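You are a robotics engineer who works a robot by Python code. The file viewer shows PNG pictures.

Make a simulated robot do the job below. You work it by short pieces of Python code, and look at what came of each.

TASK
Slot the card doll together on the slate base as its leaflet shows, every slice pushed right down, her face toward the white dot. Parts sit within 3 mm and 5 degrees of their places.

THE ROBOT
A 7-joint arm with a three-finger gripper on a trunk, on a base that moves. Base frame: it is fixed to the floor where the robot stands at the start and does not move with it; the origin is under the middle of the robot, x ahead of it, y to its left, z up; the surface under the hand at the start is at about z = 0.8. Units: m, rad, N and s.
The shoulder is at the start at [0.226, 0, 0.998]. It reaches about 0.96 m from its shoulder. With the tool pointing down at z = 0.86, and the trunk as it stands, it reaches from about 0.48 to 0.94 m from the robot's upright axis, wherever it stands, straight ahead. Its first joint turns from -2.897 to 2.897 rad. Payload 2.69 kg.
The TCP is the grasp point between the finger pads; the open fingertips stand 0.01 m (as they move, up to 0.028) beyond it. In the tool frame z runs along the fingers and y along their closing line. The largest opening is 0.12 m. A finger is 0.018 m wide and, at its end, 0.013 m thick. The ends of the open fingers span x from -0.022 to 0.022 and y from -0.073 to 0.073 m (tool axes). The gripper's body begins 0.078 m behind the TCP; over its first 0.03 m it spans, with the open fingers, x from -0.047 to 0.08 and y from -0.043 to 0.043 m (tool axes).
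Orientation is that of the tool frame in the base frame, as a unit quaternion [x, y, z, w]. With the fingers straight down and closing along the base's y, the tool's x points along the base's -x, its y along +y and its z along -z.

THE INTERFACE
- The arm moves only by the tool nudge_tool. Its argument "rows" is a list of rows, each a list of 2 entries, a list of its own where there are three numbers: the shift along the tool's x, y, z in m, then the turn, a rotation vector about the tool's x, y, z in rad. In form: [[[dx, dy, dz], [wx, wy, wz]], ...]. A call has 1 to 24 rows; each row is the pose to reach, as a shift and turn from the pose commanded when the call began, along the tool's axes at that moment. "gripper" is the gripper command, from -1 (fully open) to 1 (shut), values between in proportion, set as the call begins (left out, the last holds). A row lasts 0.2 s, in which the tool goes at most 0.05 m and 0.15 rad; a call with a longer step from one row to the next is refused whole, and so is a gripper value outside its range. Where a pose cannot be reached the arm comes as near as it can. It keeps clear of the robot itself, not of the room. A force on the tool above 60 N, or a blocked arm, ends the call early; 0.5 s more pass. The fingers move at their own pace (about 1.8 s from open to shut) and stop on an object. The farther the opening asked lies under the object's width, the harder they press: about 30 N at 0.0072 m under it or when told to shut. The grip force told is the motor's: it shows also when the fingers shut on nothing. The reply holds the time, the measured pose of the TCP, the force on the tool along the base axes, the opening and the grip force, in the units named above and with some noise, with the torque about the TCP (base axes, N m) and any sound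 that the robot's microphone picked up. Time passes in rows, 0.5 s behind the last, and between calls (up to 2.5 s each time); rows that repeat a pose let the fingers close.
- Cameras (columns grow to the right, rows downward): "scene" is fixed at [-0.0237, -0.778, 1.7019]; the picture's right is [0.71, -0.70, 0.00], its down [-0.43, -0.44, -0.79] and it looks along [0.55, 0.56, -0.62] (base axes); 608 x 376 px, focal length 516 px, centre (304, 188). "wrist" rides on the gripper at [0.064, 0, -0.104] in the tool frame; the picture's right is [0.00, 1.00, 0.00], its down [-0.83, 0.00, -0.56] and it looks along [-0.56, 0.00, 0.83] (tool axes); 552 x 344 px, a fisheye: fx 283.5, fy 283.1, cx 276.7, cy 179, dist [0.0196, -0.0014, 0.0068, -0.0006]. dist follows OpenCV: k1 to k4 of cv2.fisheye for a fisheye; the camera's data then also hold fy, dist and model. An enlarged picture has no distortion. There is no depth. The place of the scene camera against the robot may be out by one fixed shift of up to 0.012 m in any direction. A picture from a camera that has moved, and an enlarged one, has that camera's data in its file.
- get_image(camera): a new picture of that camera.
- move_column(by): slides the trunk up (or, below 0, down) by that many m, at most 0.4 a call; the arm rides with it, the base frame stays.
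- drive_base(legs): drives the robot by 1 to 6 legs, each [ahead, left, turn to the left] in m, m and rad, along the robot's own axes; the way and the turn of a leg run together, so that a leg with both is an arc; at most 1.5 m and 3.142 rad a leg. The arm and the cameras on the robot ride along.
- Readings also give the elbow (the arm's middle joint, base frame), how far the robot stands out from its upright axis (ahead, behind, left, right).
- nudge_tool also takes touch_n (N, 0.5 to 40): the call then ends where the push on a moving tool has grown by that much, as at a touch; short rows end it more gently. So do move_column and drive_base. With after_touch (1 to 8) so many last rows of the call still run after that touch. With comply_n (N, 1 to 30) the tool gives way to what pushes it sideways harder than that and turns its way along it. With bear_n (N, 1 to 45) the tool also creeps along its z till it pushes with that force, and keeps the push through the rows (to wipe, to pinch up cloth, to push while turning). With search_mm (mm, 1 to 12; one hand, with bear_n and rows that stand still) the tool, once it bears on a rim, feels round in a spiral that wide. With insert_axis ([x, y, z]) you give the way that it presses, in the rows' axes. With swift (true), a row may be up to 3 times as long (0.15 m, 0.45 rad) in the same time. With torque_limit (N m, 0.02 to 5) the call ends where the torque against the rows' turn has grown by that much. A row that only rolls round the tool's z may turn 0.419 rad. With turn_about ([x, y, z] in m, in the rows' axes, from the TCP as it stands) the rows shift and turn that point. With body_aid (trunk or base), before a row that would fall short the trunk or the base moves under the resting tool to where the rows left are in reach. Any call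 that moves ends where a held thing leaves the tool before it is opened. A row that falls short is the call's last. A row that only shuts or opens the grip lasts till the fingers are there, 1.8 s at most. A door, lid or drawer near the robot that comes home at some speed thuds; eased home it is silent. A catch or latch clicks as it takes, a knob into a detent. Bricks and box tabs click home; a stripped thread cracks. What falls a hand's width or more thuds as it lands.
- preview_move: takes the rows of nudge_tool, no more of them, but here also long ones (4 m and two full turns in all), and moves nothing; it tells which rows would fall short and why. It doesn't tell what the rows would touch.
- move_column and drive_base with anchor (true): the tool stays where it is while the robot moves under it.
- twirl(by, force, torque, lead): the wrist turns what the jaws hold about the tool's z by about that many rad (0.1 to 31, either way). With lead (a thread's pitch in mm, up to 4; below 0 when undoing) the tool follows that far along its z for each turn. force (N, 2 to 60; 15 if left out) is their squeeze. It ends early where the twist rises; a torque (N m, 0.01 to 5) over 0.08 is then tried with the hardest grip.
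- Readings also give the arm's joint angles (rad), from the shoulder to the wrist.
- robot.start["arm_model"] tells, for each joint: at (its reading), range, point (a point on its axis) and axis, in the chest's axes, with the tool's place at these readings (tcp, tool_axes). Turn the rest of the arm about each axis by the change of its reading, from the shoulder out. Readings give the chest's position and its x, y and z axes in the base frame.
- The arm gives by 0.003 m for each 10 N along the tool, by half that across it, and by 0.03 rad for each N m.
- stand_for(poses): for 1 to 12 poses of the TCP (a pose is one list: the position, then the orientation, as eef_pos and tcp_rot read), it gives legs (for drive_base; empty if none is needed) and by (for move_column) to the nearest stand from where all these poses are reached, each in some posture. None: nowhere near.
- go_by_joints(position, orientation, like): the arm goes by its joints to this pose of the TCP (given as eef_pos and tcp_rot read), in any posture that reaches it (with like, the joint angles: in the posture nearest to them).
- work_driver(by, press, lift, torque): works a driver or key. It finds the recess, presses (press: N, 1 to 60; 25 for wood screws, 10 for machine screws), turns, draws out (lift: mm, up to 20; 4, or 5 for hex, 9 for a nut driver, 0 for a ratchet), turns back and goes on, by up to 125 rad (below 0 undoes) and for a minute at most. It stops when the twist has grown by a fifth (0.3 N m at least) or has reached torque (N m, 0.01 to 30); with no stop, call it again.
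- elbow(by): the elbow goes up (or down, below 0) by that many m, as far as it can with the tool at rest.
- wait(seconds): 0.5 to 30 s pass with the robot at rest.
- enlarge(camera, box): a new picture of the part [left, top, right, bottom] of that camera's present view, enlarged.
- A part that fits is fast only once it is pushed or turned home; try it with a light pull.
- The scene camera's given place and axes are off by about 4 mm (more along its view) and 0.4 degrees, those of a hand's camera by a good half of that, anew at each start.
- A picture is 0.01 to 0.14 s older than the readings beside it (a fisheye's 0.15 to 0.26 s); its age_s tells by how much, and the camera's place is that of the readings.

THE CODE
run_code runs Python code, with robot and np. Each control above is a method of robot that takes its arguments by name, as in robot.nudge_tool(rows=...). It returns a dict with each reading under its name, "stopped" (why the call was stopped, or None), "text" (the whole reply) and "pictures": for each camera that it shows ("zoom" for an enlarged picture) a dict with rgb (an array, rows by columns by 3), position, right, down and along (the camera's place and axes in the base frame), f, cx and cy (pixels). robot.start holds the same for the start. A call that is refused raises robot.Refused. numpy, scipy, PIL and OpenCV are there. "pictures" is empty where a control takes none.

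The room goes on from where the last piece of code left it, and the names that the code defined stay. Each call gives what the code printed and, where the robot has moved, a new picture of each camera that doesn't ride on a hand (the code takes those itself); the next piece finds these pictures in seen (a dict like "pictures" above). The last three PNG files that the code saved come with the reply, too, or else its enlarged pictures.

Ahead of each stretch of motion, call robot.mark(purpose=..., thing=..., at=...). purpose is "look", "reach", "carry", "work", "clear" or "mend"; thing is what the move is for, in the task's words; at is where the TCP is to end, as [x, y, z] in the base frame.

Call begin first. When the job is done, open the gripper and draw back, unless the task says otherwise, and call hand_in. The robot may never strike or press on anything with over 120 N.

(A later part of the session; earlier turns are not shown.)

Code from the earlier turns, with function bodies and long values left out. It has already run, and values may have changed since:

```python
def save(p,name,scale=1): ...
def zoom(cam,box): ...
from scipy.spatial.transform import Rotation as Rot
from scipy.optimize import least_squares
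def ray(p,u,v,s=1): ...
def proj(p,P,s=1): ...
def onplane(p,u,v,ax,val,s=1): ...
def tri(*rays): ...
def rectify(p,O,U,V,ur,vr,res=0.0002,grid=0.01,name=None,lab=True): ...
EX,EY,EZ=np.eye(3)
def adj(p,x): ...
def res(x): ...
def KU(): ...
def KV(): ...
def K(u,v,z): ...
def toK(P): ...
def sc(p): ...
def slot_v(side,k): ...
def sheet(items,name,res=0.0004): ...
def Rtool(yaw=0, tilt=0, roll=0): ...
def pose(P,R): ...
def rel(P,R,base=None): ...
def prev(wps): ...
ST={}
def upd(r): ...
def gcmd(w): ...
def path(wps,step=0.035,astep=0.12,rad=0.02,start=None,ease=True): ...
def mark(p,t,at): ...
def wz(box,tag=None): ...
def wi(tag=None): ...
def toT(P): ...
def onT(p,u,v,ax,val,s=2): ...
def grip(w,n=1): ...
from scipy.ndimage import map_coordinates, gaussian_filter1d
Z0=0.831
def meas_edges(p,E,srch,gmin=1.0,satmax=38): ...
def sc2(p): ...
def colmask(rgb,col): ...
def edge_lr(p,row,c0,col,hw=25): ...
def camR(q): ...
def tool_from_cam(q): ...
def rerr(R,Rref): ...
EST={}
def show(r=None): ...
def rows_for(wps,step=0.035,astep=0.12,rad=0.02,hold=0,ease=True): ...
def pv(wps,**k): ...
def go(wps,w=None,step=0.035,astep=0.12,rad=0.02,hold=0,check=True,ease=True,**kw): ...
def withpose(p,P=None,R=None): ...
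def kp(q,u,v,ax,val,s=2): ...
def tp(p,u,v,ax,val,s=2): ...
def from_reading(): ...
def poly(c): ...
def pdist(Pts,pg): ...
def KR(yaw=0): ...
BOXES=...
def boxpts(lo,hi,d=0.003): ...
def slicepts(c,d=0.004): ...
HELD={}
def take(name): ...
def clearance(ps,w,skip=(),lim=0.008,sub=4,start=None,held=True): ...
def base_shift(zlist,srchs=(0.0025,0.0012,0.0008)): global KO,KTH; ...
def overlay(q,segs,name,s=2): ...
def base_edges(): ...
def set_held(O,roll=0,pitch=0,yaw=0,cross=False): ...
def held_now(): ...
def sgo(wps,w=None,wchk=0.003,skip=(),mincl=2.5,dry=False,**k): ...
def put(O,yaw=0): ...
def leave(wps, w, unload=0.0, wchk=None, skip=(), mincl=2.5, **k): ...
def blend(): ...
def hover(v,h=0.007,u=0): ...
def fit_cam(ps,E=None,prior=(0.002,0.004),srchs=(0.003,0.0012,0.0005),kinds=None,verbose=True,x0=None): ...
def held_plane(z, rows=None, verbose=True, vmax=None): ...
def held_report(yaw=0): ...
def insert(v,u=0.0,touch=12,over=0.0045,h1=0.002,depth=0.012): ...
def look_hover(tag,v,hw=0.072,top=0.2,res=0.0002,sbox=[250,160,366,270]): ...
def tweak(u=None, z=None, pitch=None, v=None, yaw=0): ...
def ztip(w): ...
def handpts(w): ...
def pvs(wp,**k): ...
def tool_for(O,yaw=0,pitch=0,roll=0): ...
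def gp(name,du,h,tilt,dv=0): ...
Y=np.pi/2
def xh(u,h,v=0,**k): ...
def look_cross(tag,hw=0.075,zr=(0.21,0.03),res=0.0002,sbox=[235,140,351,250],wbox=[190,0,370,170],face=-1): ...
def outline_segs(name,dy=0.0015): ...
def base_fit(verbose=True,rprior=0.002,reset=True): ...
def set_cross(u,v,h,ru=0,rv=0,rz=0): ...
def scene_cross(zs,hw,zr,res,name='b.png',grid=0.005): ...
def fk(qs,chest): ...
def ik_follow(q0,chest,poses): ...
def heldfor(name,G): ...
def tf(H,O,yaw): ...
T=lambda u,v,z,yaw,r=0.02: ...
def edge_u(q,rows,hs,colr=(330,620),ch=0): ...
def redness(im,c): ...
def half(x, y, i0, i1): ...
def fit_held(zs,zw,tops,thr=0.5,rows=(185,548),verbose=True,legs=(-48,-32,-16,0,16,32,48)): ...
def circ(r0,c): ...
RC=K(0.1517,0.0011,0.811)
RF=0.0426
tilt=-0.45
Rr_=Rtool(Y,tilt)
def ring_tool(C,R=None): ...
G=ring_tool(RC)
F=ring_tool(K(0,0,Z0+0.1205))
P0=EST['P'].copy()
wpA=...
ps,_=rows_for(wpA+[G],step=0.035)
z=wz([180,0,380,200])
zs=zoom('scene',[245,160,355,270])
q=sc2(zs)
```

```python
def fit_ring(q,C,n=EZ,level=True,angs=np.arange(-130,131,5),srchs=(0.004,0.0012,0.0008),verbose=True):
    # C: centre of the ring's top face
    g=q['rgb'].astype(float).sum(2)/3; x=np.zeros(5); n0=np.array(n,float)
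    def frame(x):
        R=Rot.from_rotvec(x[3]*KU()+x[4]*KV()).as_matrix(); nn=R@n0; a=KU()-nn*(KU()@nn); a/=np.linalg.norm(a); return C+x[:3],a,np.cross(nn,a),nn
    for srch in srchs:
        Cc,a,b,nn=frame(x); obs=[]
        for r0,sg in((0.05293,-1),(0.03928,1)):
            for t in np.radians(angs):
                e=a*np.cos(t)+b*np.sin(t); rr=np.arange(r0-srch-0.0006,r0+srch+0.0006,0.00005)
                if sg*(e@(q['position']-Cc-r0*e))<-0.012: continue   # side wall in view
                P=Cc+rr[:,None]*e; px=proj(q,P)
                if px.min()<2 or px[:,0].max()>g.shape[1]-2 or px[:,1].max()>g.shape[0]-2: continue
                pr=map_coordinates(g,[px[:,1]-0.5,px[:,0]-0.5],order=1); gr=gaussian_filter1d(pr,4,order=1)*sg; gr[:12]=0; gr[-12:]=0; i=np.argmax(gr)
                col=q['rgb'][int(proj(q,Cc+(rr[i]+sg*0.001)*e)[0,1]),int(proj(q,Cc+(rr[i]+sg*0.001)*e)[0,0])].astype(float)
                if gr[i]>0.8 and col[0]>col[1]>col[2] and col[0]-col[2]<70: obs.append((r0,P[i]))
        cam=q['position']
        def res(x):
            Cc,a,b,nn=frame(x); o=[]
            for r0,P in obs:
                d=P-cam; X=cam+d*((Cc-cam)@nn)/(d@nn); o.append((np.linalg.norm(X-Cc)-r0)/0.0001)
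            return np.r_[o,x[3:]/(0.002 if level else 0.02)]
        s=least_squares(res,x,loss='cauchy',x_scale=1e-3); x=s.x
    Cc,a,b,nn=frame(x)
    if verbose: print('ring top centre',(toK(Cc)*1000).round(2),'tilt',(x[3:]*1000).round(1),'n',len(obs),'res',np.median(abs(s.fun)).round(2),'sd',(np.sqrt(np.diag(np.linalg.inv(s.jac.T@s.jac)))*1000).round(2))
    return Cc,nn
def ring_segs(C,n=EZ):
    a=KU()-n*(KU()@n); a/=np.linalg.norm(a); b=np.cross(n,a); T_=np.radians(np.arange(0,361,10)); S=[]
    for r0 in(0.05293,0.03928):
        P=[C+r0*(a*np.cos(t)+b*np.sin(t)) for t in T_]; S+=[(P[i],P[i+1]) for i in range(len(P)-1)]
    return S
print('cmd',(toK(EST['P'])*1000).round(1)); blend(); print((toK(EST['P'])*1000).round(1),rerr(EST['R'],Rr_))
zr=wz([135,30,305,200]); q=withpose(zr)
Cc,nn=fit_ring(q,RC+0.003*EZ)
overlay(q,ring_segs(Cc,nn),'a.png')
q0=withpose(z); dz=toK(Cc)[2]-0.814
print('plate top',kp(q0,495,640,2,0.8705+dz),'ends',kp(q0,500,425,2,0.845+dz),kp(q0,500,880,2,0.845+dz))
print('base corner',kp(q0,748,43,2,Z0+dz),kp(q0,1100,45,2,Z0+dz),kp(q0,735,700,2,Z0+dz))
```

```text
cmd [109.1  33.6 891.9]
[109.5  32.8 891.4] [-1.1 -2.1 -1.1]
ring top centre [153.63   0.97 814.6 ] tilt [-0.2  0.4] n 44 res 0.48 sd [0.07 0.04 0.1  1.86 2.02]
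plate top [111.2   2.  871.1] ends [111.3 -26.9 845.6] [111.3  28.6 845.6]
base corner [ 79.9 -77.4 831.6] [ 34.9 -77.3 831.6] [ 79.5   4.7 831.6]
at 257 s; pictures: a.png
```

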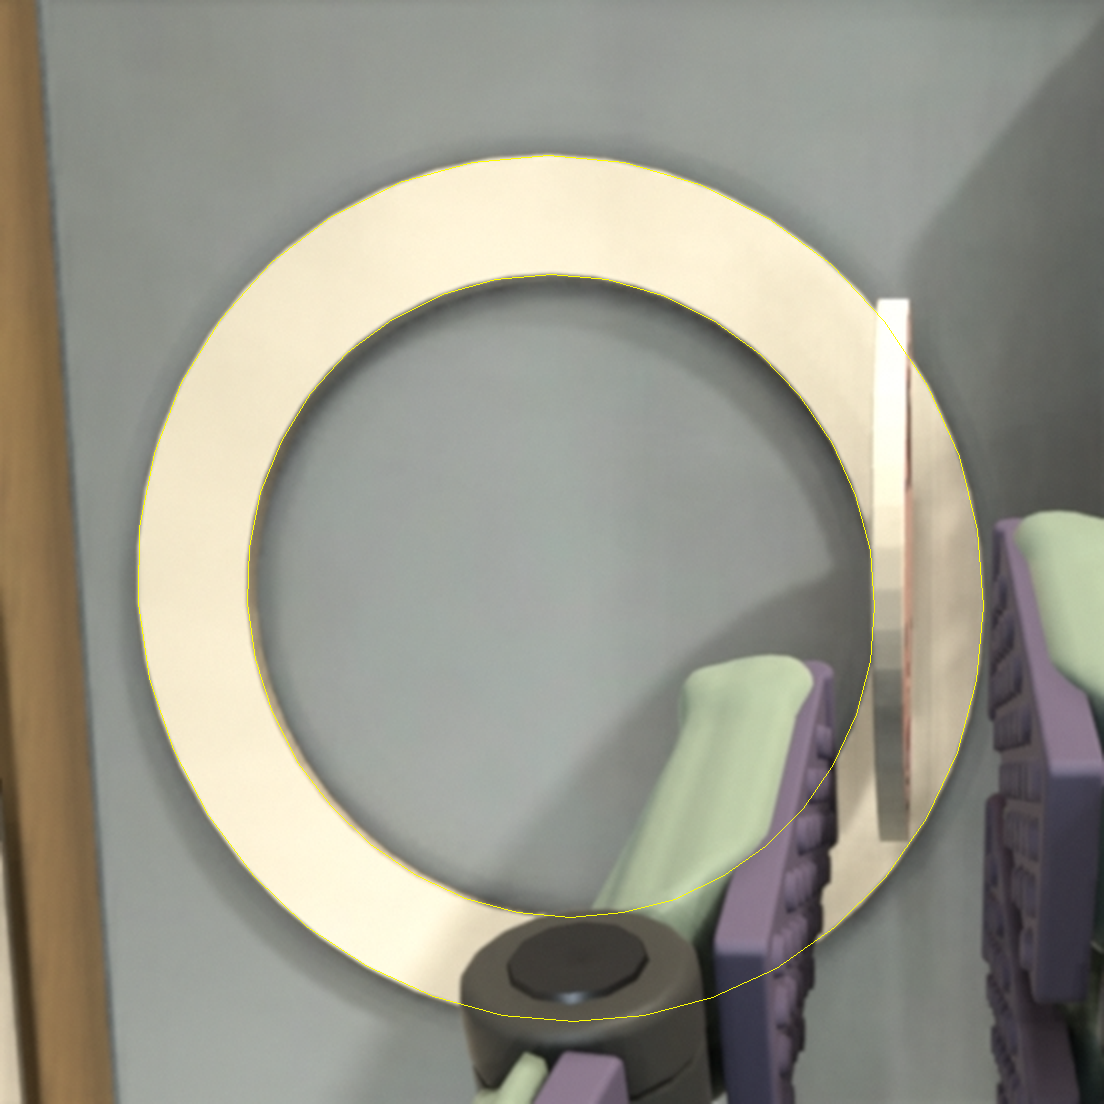

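```python
EST['P']=EST['P']-(Cc-(RC+0.003*EZ)); RF=0.0424-0.00035
G=ring_tool(RC)
r=go([G],step=0.012,touch_n=4)
r=grip(0.0,n=1)
```

```text
t 258.7 K [110.4  30.9 865.4] F [-0.2, -1.0, -1.3] T [0.01, 0.0, 0.05] w 0.0139 gf 0.2  []
   err [ 0.7 -2.7  0.5] [-1.9 -1.3 -1.9] rows 4 q [-0.962, 1.44, 1.346, 1.834, 1.351, 1.471, 0.688] elb [0.4584, 0.2753, 0.9906] ch [0.126, 0.0012, 1.0304]
t 259.7 K [110.4  30.9 865.2] F [0.2, -1.1, -0.2] T [-0.01, 0.01, 0.02] w 0.0031 gf 26.8  ['mean force: [0.15, -0.11, 0.18]']
at 260 s; pictures: scene
```

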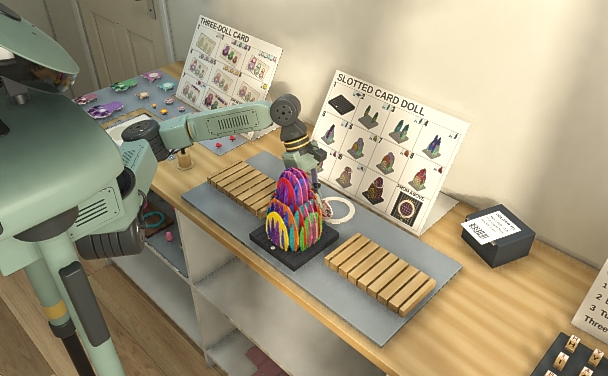

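```python
print(r['text'])
zr=wz([125,20,305,200]); q=withpose(zr)
Cc,nn=fit_ring(q,RC+0.003*EZ,level=False)
overlay(q,ring_segs(Cc,nn),'a.png')
save(zoom('scene',[300,165,360,235]),'b.png',2)
```

```text
time_s: 259.7
eef_pos: [0.7178, -0.0676, 0.8652]
tcp_rot: [0.694, -0.685, 0.16, 0.157]
force: [0.2, -1.1, -0.2]
mean force: [0.15, -0.11, 0.18]
torque: [-0.01, 0.01, 0.02]
gripper_width: 0.0031
grip_force: 26.8
joint angles: [-0.962, 1.44, 1.346, 1.833, 1.353, 1.473, 0.686]
elbow: [0.4599, 0.2729, 0.9908]
joints allow a turn about the tool's z of: [2.269, -4.014]
trunk travel left (down, up): [-0.605, 0.008]
robot x, y, heading: [-0.0006, 0.002, 0.001]
stands out: [0.768, 0.306, 0.349, 0.306]
chest position: [0.126, 0.0012, 1.0303]
chest axes: [[1.0, 0.0, 0.0], [0.0, 1.0, 0.0], [0.0, 0.0, 1.0]]
ring top centre [151.82   2.8  814.46] tilt [-3.7 -1. ] n 47 res 0.44 sd [0.21 0.11 0.09 4.84 7.51]
at 260 s; pictures: a.png, b.png
```

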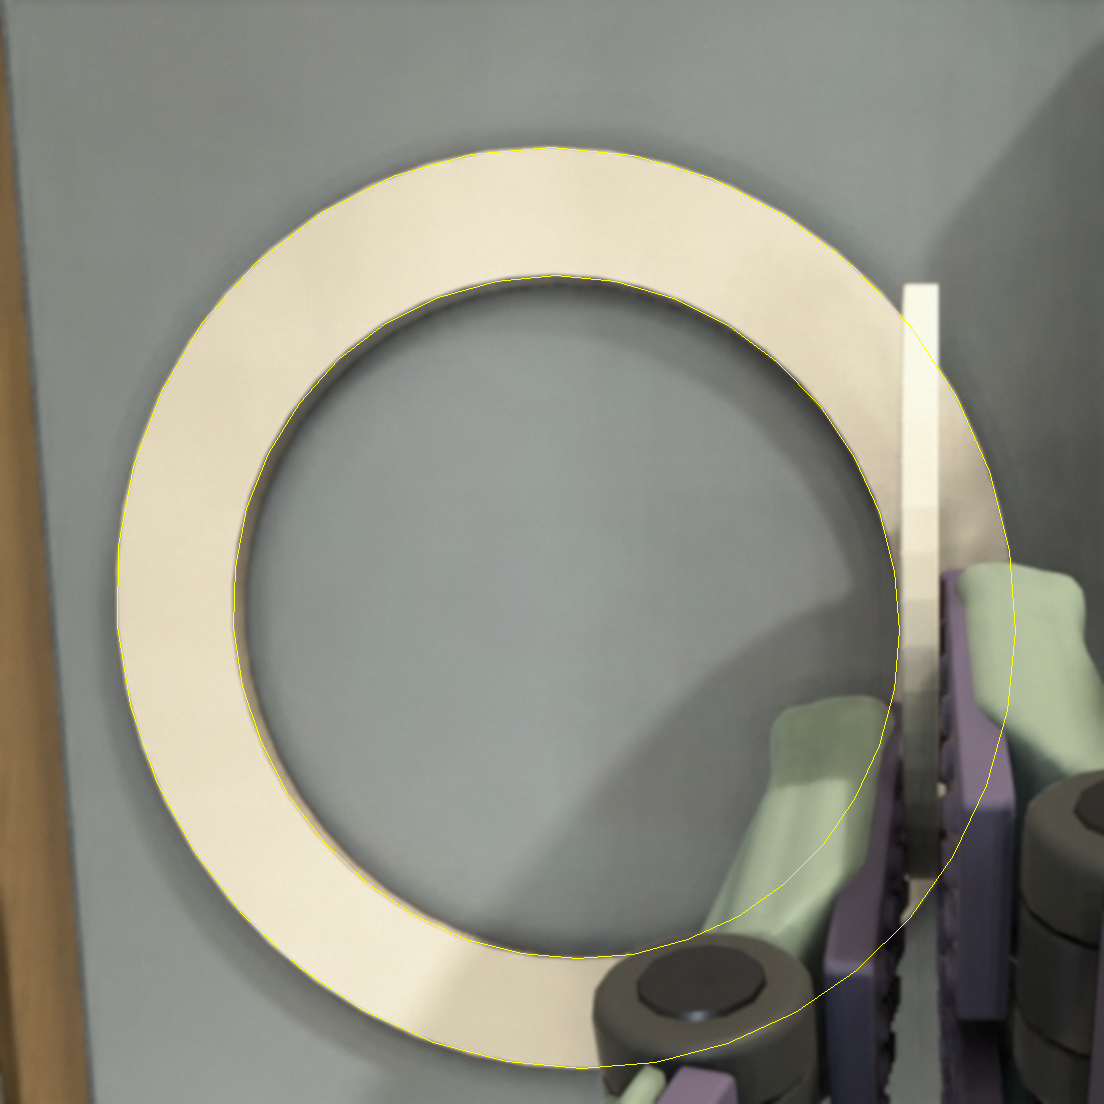

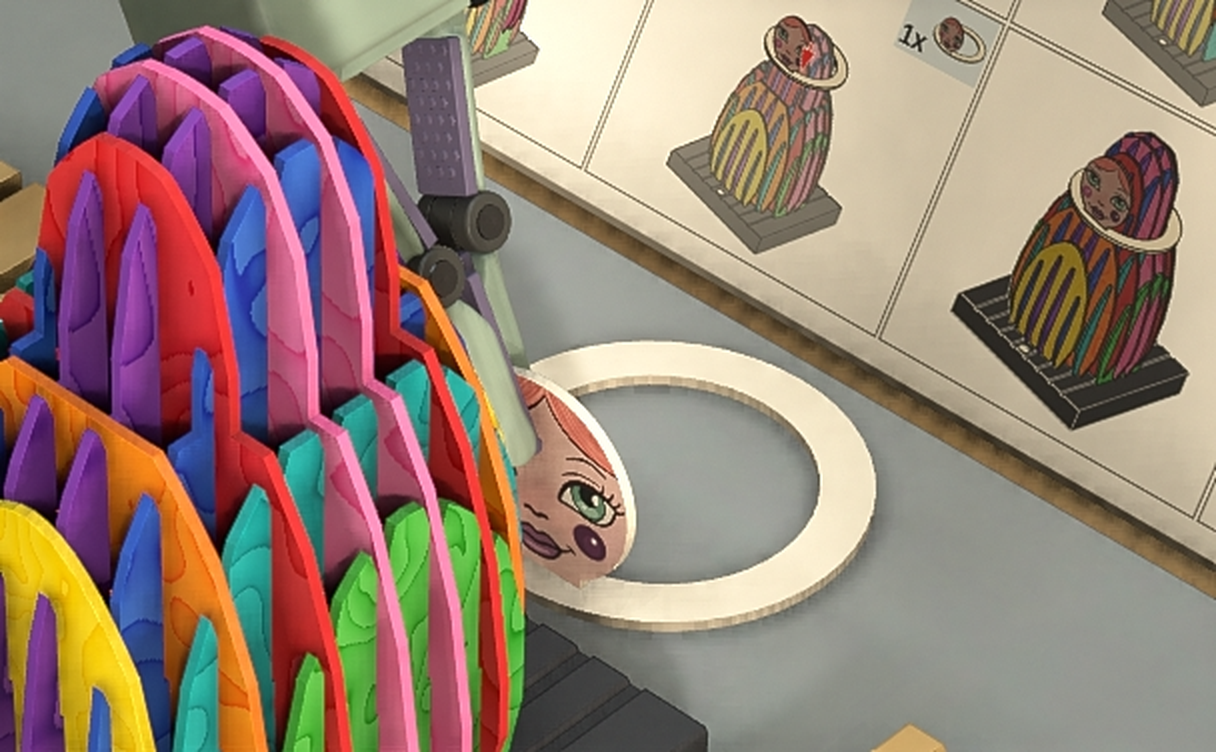

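```python
if '_sp' not in globals(): _sp=slicepts
def slicepts(c):
    if c!='ring': return _sp(c)
    t=np.radians(np.arange(0,360,4)); P=[np.c_[r0*np.cos(t),r0*np.sin(t),np.full_like(t,z_)] for r0 in(0.0393,0.046,0.053) for z_ in(0,0.003)]
    P+=[np.c_[np.full_like(t,u_),0.028*np.cos(t),0.0315+0.028*np.sin(t)] for u_ in(-0.0439,-0.0409)]
    return np.vstack(P)
BOXES.pop('face',None)
HELD.clear(); HELD.update(name='ring',c='ring',o=EST['R'].T@(Cc-0.003*EZ-EST['P']),R=EST['R'].T@KR(0))
k=held_now()
wp=[T(k[0],k[1],0.89,0,0.02),T(0.138,0.002,0.995,0,0.03),T(0.085,0.001,1.043,0,0.03),T(0.0,0.0,1.038,0,0.008),T(0.0,0.0,Z0+0.180,0)]
ps,_=rows_for(wp,step=0.026); print(len(ps),clearance(ps,0.003,skip=('mat',),lim=0.016)); print(pvs(wp,step=0.026))
```

```text
15 {('held', 'lf1'): (10.2, 1.3), ('held', 'blueR'): (11.3, 15.0), ('held', 'blueL'): (11.3, 15.0), ('held', 'purpleL'): (11.9, 15.0), ('held', 'purpleR'): (11.9, 15.0), ('held', 'redL'): (10.7, 15.0), ('held', 'redR'): (10.7, 15.0), ('held', 'pinkL'): (12.6, 15.0), ('held', 'pinkR'): (12.6, 15.0)}
('ok', 15)
at 260 s; pictures: scene
```

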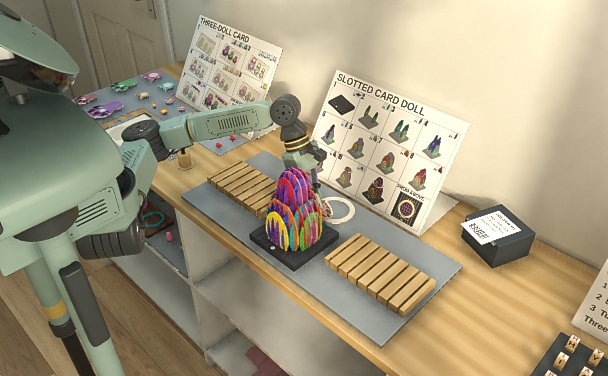

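```python
mark('carry','face ring',tool_for(K(0,0,Z0+0.1205),0)[0])
r=go(wp,step=0.024,hold=3)
```

```text
t 263.6 K [ -40.8   29.2 1065.5] F [-1.0, 0.0, -1.0] T [-0.03, 0.01, 0.01] w 0.0031 gf 27.3  ['mean force: [0.38, 0.3, -0.4]']
   err [ 1.4 -1.6  1.1] [-2.2  7.9  0.4] rows 19 q [-1.091, 1.691, 0.911, 2.089, 0.918, 1.641, 0.344] elb [0.4124, 0.3009, 1.0931] ch [0.126, 0.0012, 1.0303]
at 264 s; pictures: scene
```

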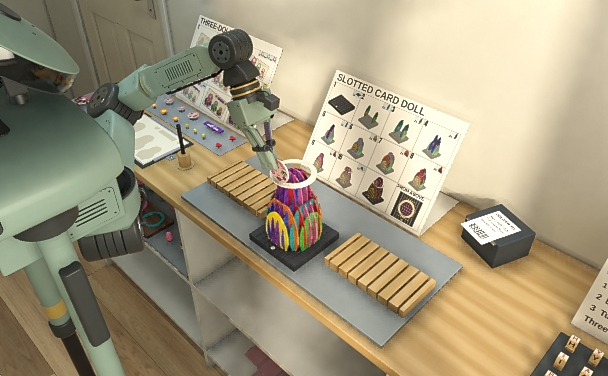

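```python
print('cmd',(toK(EST['P'])*1000).round(1)); Ecmd=dict(EST)
P,R=base_fit(rprior=0.004); EST['P'],EST['R']=P,R
P,R=base_fit(reset=False,rprior=0.003); print('vis',(toK(P)*1000).round(1),rerr(R,Ecmd['R']))
EST['P'],EST['R']=P,R
held_report(0)
zr=wz([125,20,305,200]); q=withpose(zr)
Cc,nn=fit_ring(q,K(*held_now())+0.003*EZ,level=False)
overlay(q,ring_segs(Cc,nn)+sum([outline_segs(n_,0) for n_ in('pinkL','pinkR','redL','redR')],[])+base_edges(),'a.png')
zs=zoom('scene',[255,130,335,215]); overlay(sc2(zs),ring_segs(Cc,nn),'b.png'); save(zr,'c.png',2)
```

```text
cmd [ -42.2   30.8 1064.4]
fit [ 0.5  0.1  1.6 -0.4  1.4 -1.7] {'ch': (3, -0.18, 0.18), 'fb': (5, -0.03, 0.03), 'side': (9, 0.06, 0.06)}
fit [ 0.4  0.   0.  -0.1  1.  -0.1] {'ch': (3, -0.19, 0.19), 'fb': (4, -0.05, 0.05), 'side': (9, 0.06, 0.06)}
vis [ -41.6   30.9 1066. ] [-2.2  7.  -1.5]
held bottom [   0.13   -0.14 1012.35] rot(u,v,z) [-2.2  7.  -1.5]
ring top centre [   0.2    -0.14 1015.43] tilt [-6.3  4.5] n 49 res 0.41 sd [0.21 0.11 0.09 4.74 7.58]
at 264 s; pictures: a.png, b.png, c.png
```

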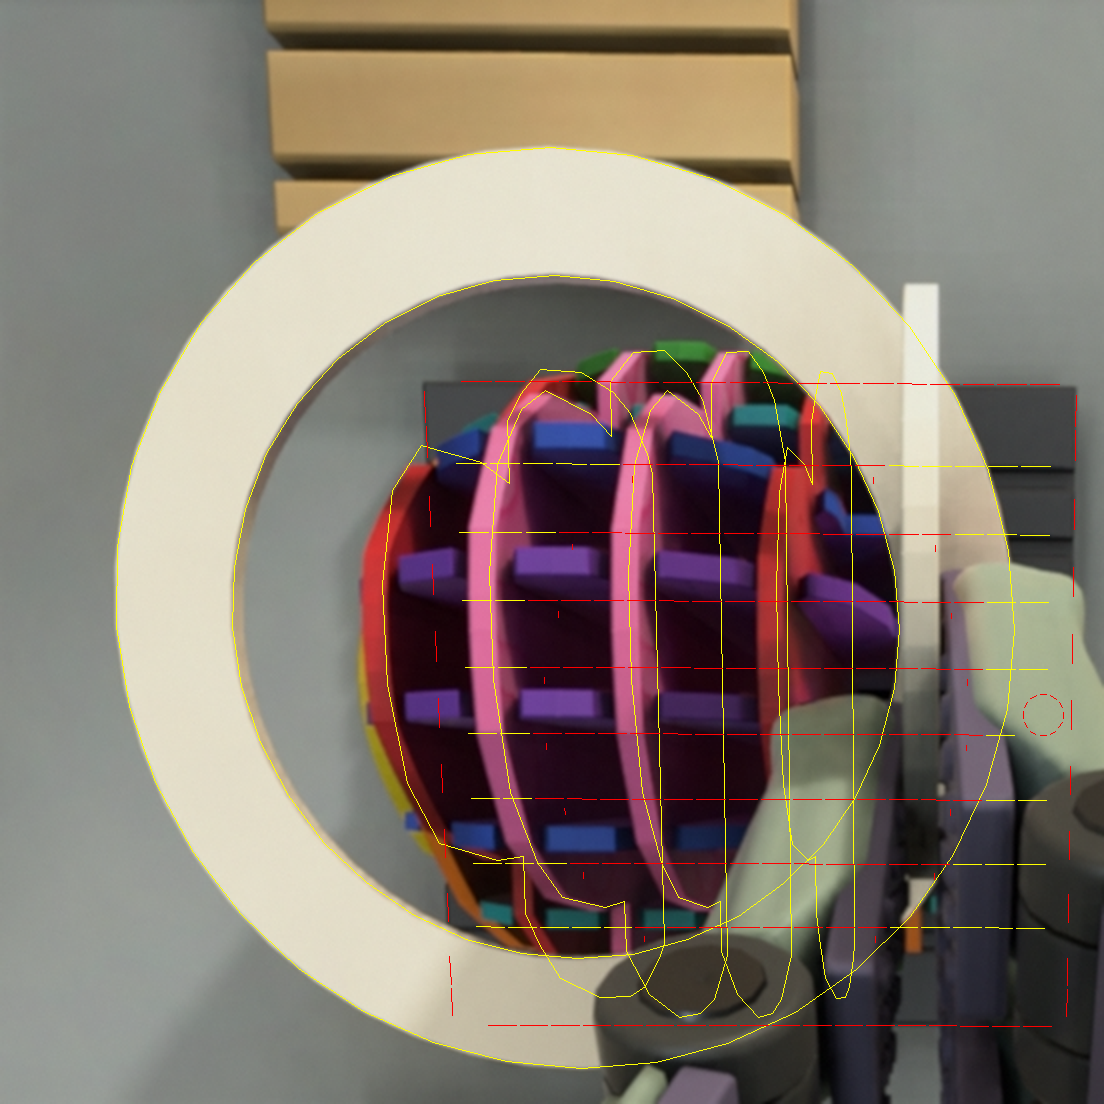

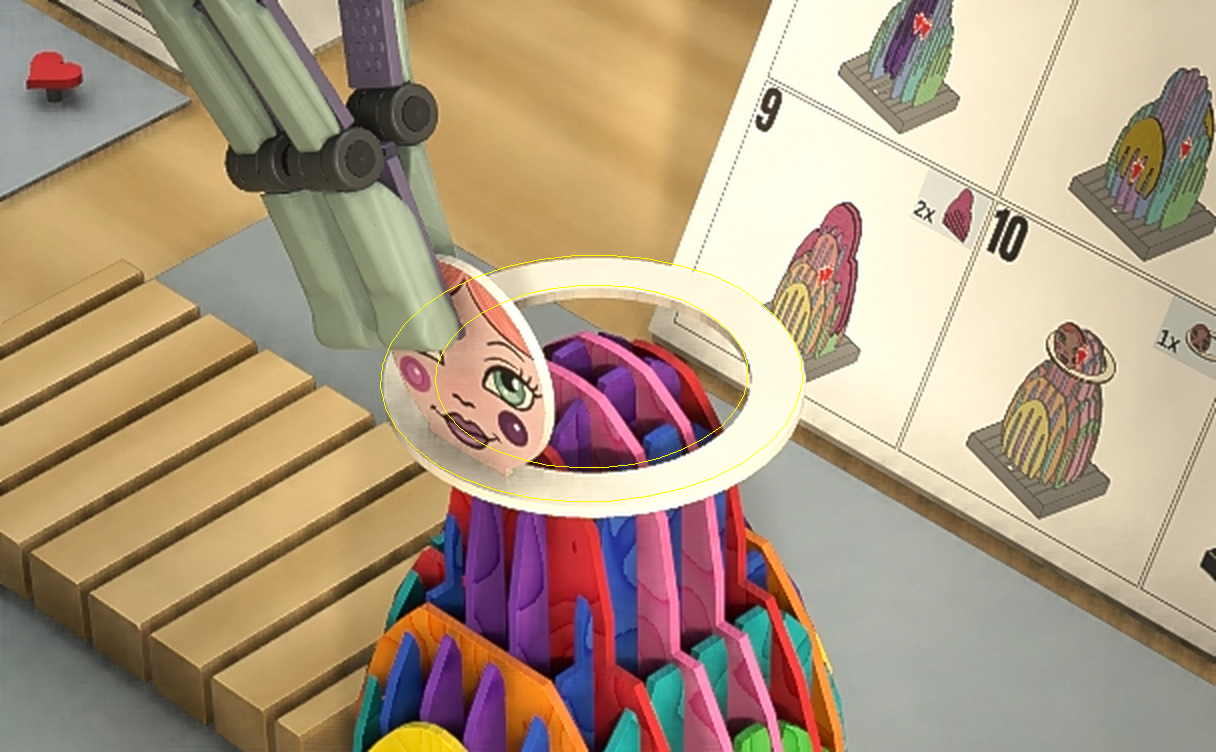

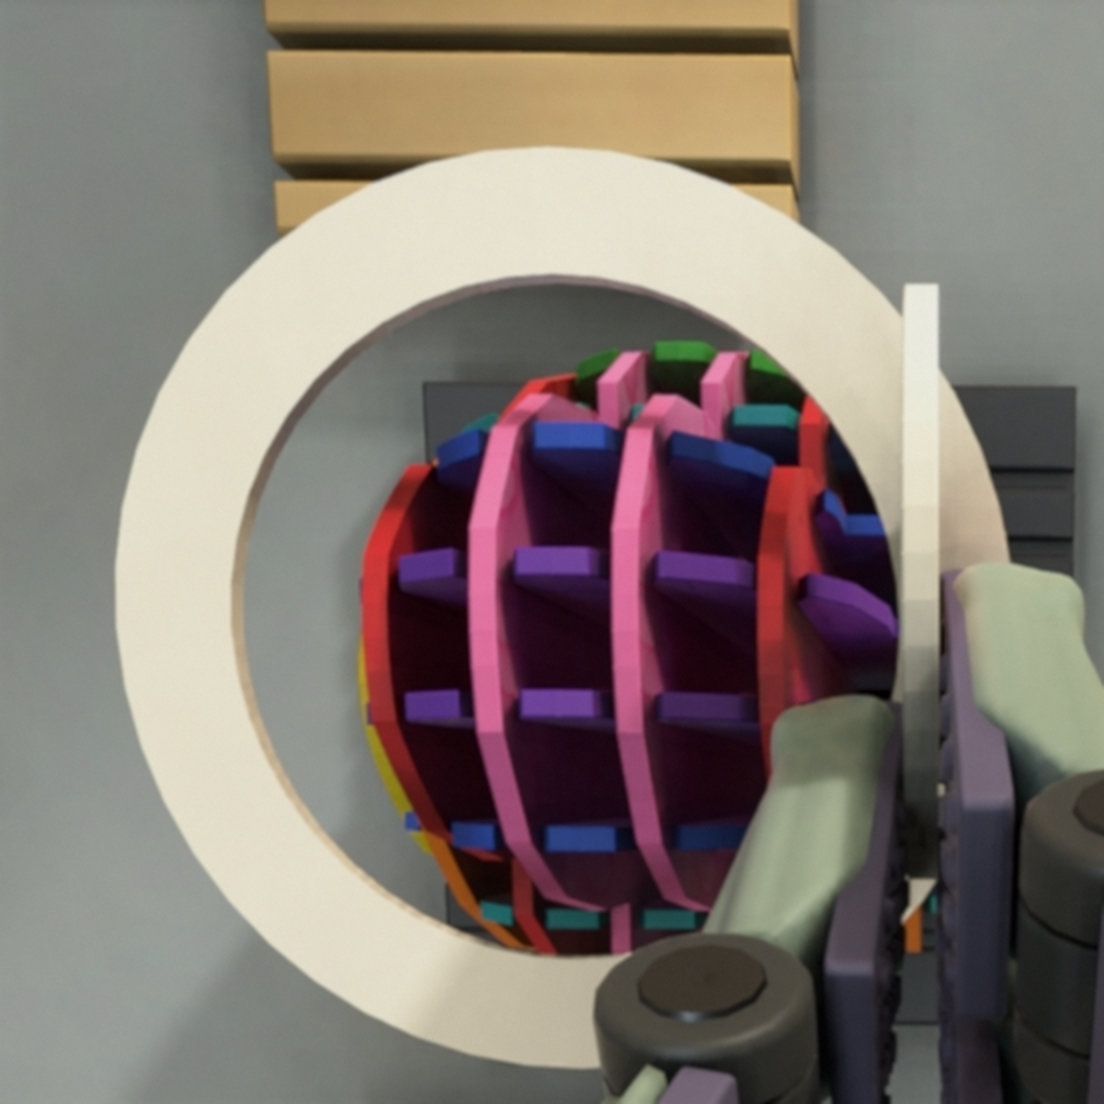

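```python
print('purple tops',kp(q,552,561,2,Z0+0.188),kp(q,557,703,2,Z0+0.188))
print('blue tops',kp(q,570,436,2,Z0+0.178),kp(q,580,838,2,Z0+0.178))
print('teal tops',kp(q,765,416,2,Z0+0.120),kp(q,572,919,2,Z0+0.120),kp(q,670,919,2,Z0+0.120))
print('pink tops',kp(q,483,634,2,Z0+0.188),kp(q,625,636,2,Z0+0.188),'red tops',kp(q,376,640,2,Z0+0.178),kp(q,770,645,2,Z0+0.178))
print('pink shoulders',kp(q,608,377,2,Z0+0.1205),kp(q,711,377,2,Z0+0.1205),kp(q,620,930,2,Z0+0.1205))
```

```text
purple tops [   0.7   -7.3 1019. ] [   0.7    8.7 1019. ]
blue tops [   0.6  -23.5 1009. ] [   1.    24.7 1009. ]
teal tops [-16.4 -40.4 951. ] [ 16.9  40.  951. ] [  0.5  40.  951. ]
pink tops [   9.     0.9 1019. ] [  -7.4    1.1 1019. ] red tops [  25.1    0.6 1009. ] [ -23.1    1.  1009. ]
pink shoulders [  8.2 -46.  951.5] [ -8.  -46.1 951.5] [  8.8  41.8 951.5]
at 264 s; pictures: none, as the robot has not moved
```

```python
set_held(Cc-0.003*EZ,roll=-0.003,pitch=0.006,yaw=-0.0015)
wp=[T(0.0006,0.0007,Z0+0.165,0,0.002),T(0.0005,0.0005,Z0+0.135,0,0.002),T(0.0004,0.0004,Z0+0.120,0)]
ps,_=rows_for(wp,step=0.004); print(len(ps),clearance(ps,0.003,held=False))
r=go(wp,step=0.004,touch_n=2.5,hold=3)
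held_report(0)
zr=wz([125,20,305,200]); save(zr,'a.png',2)
zs=zoom('scene',[255,150,335,235]); overlay(sc2(zs),ring_segs(K(0,0,Z0+0.1235)),'b.png')
```

```text
17 {('finger', 'purpleL'): (2.6, 17.0), ('finger', 'redR'): (1.2, 11.0), ('finger', 'blueL'): (-0.4, 17.0)}
t 268.5 K [ -40.3   27.2 1005. ] F [-0.2, 0.8, 1.2] T [-0.05, 0.0, 0.0] w 0.0031 gf 27.0 STOP stopped in row 20: the force on the tool changed by as much as was ask ['mean force: [-0.13, -0.14, 1.88]']
   err [ 1.5 -4.   0.6] [ 1.5 -0.3  0.6] rows 20 q [-1.129, 1.597, 1.014, 2.199, 1.03, 1.58, 0.358] elb [0.4109, 0.3118, 1.0594] ch [0.126, 0.0012, 1.0303]
held bottom [  0.4    0.4  951.55] rot(u,v,z) [-0. -0.  0.]
at 268 s; pictures: scene, a.png, b.png
```

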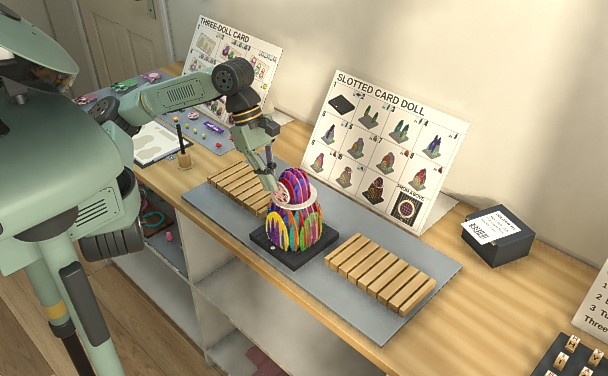

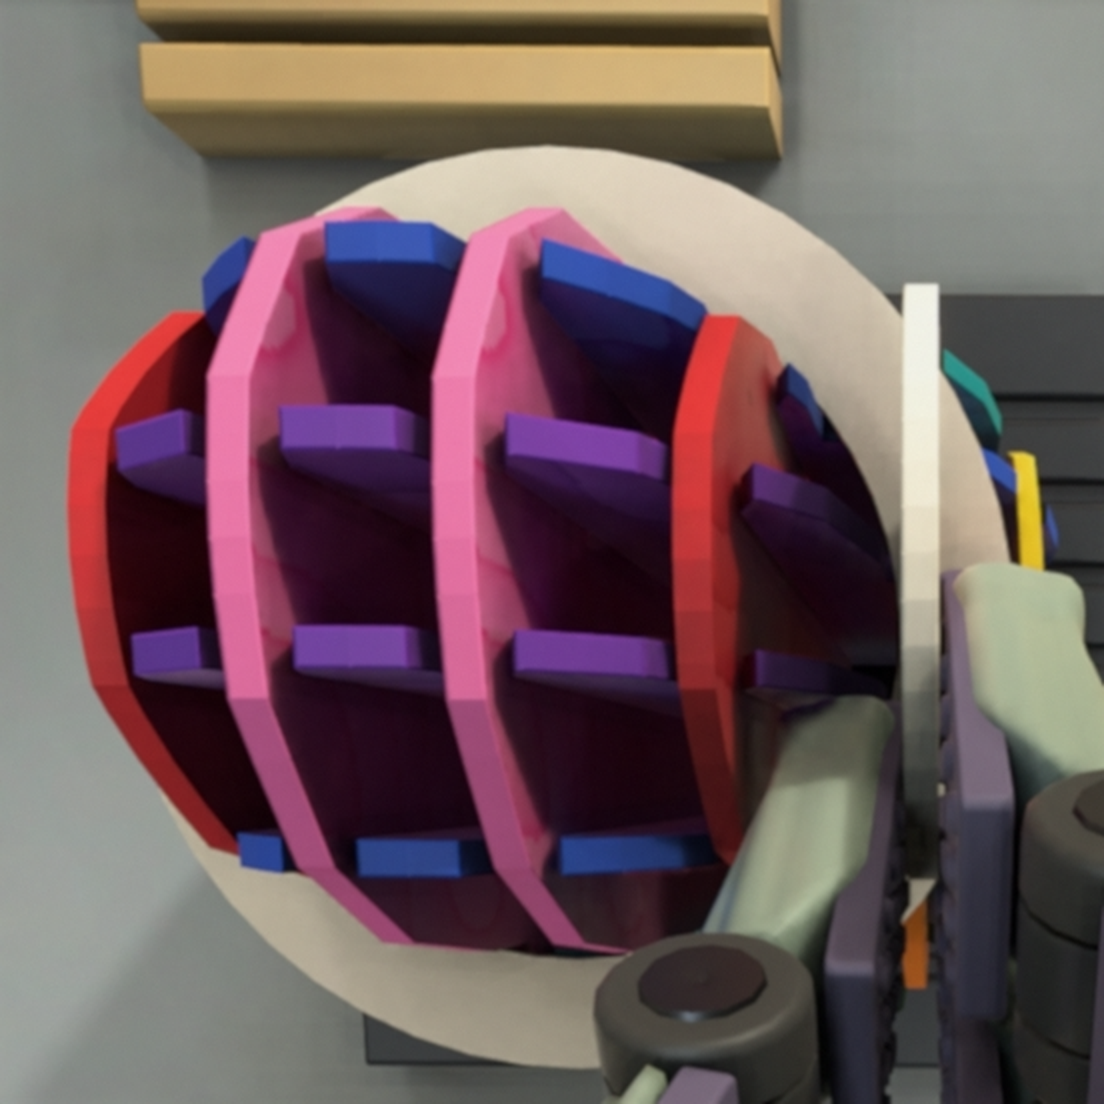

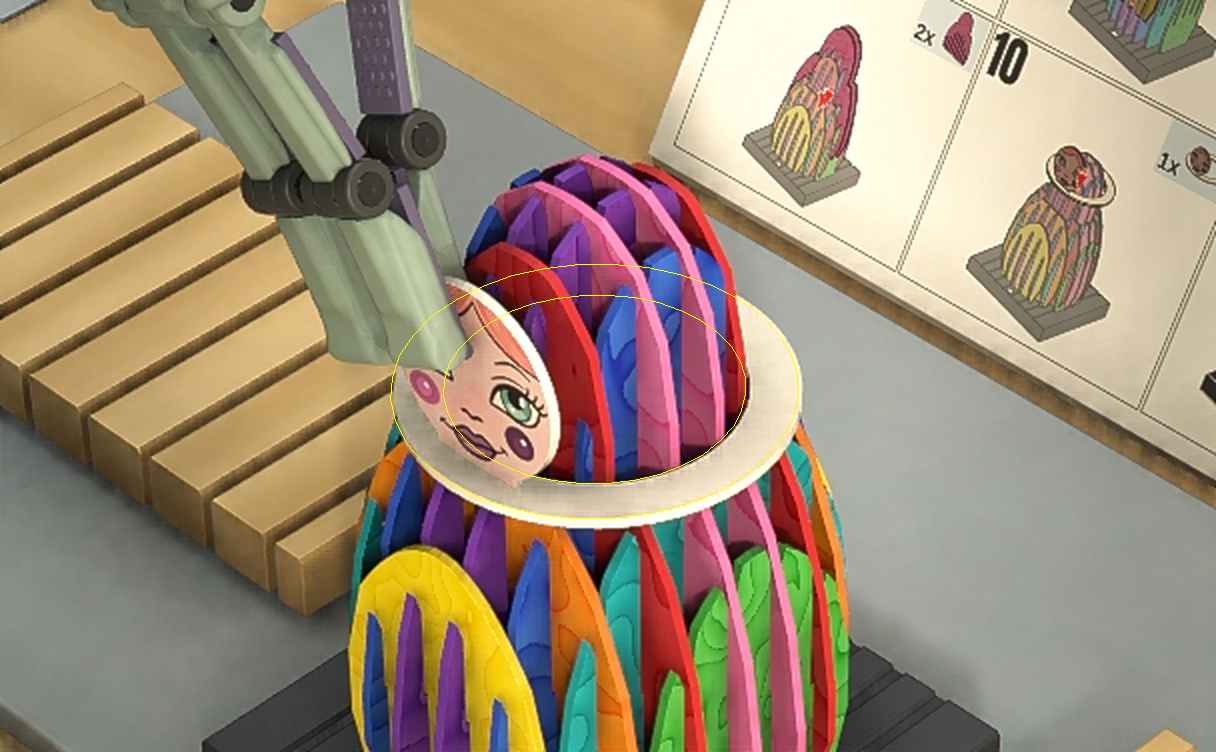

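```python
P0,R0=EST['P'].copy(),EST['R'].copy(); HELD.clear()
a=-R0[:,2]
P1=P0-0.001*KU()+0.0004*EZ
ps=[(P0,R0),(P0+0.0003*EZ,R0),(P1,R0),(P1+0.005*a,R0),(P1+0.014*a,R0),(P1+0.028*a,R0),(P1+0.046*a-0.002*KU(),R0),(P1+0.06*a-0.006*KU(),R0)]
rows=[rel(P,R,EST) for P,R in ps]
print(robot.preview_move(rows=rows)['text'].split('\n')[0])
mark('clear','face ring',ps[-1][0])
r=robot.nudge_tool(rows=rows,gripper=gcmd(0.0074)); upd(r); show(r); EST['P'],EST['R']=ps[-1]
```

```text
every row is in reach
t 270.6 K [ -47.5   55.1 1061.5] F [0.5, 0.5, 0.0] T [0.0, 0.01, 0.01] w 0.008 gf 0.0  []
at 271 s; pictures: scene
```

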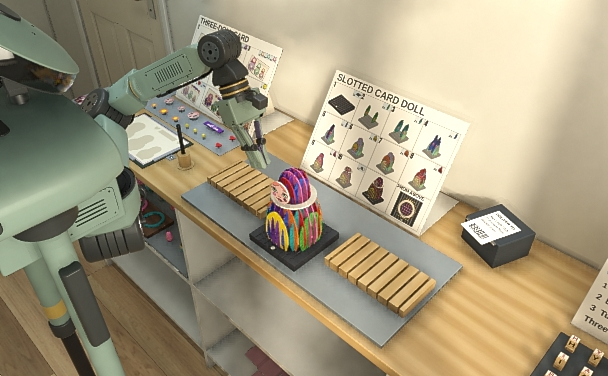

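```python
zs=zoom('scene',[245,160,345,270]); q=sc2(zs)
overlay(q,ring_segs(K(0,0,Z0+0.1235)),'b.png'); print(base_shift([q]))
zr=wz([125,0,335,200]); save(zr,'a.png',2)
```

```text
base shift [-0.15  0.02  1.94] {'dot': (12, 0.27), 'side': (6, 0.05), 'fb': (4, 0.03)}
[-0.0001  0.      0.0019]
at 271 s; pictures: b.png, a.png
```

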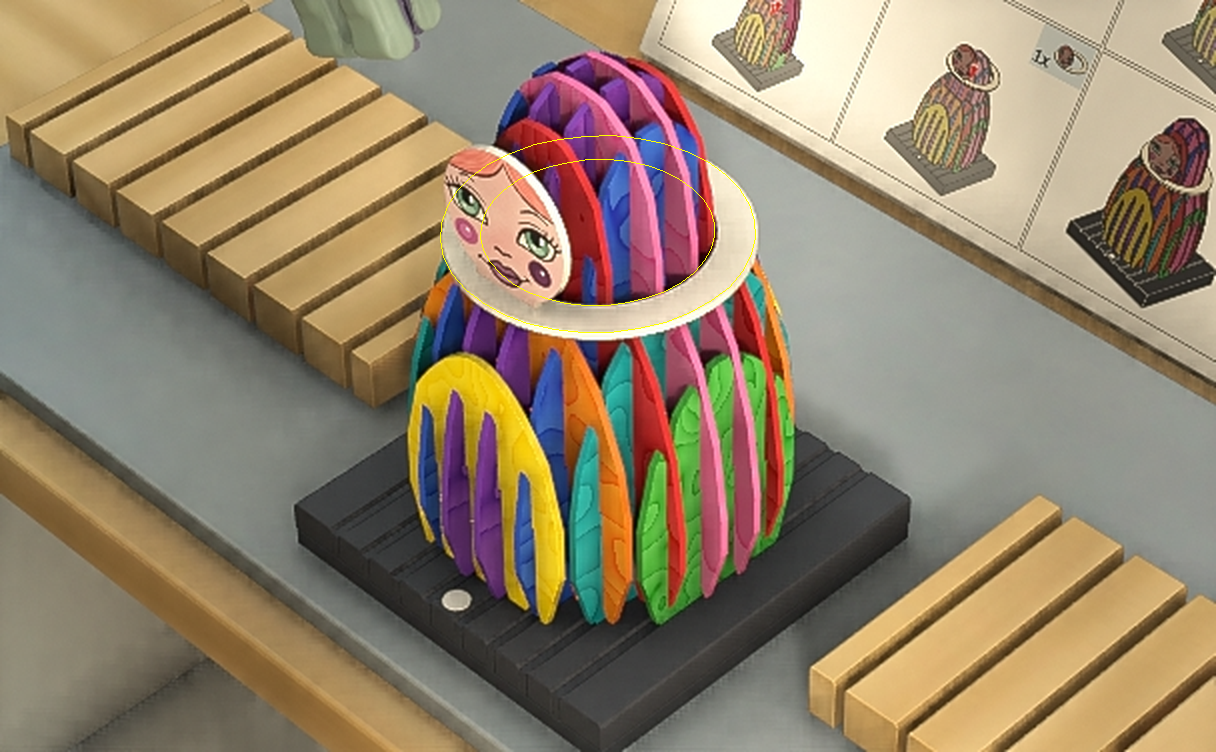

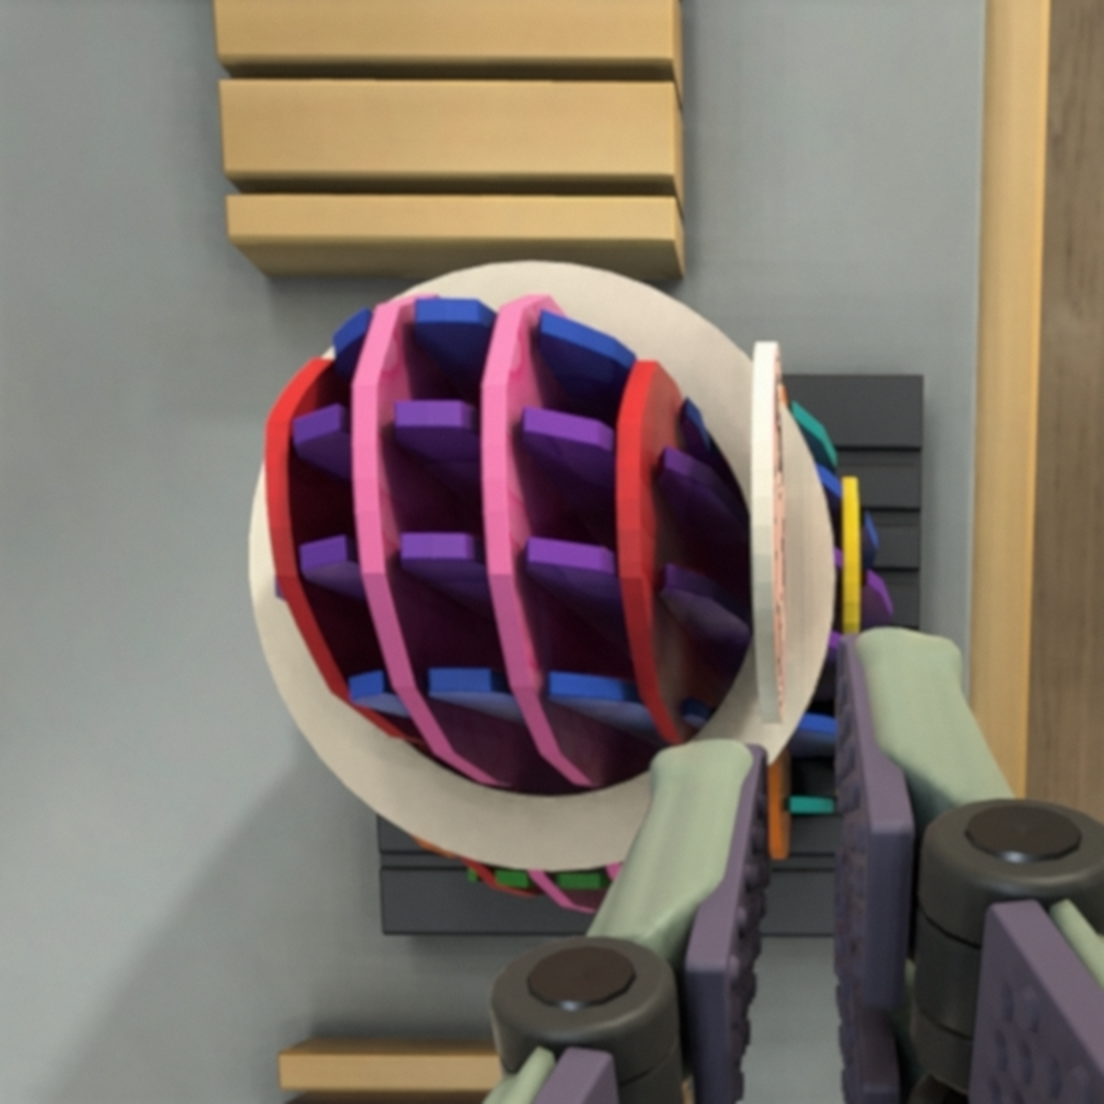

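```python
wp=[(K(-0.075,0.15,1.13),EST['R'])]
print(pvs(wp,step=0.02))
mark('clear','card doll',wp[-1][0])
r=sgo(wp,w=0.12,wchk=0.06,step=0.018,hold=1,mincl=5)
```

```text
('ok', 7)
clear {} rows 8
t 272.9 K [ -73.7  147.8 1129.6] F [0.8, -0.4, -0.3] T [0.0, 0.0, 0.02] w 0.1201 gf 0.1  []
   err [ 1.3 -2.2 -0.4] [-1.3 -5.8  1.9] rows 9 q [-1.429, 1.803, 0.82, 1.958, 0.684, 1.778, 0.646] elb [0.2996, 0.3368, 1.1343] ch [0.1259, 0.0012, 1.0306]
at 273 s; pictures: scene
```

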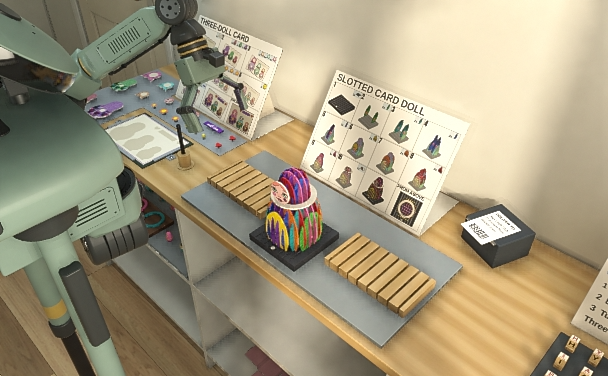

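```python
zs=zoom('scene',[258,160,332,260]); q=sc2(zs); save(zs,'a.png',2)
z2=zoom('scene',[262,212,328,262]); q2=sc2(z2)
overlay(q2,sum([outline_segs(n_,0.0015) for n_ in('yellowR','orangeR','redR','pinkR','pinkL','redL')],[]),'b.png')
zr=wz([180,10,340,150]); save(zr,'c.png',2)
blend(); qw=withpose(zr); print(ST['r']['text'])
```

```text
time_s: 272.9
eef_pos: [0.532, 0.0465, 1.1296]
tcp_rot: [0.695, -0.684, 0.161, 0.155]
force: [0.8, -0.4, -0.3]
torque: [0.0, 0.0, 0.02]
gripper_width: 0.1201
grip_force: 0.1
joint angles: [-1.429, 1.803, 0.82, 1.958, 0.684, 1.778, 0.646]
elbow: [0.2996, 0.3368, 1.1343]
joints allow a turn about the tool's z of: [2.618, -0.524]
trunk travel left (down, up): [-0.607, 0.006]
robot x, y, heading: [-0.0006, 0.002, 0.001]
stands out: [0.613, 0.306, 0.407, 0.306]
chest position: [0.1259, 0.0012, 1.0306]
chest axes: [[1.0, 0.0, 0.0001], [0.0, 1.0, 0.0], [-0.0001, 0.0, 1.0]]
at 273 s; pictures: a.png, b.png, c.png
```

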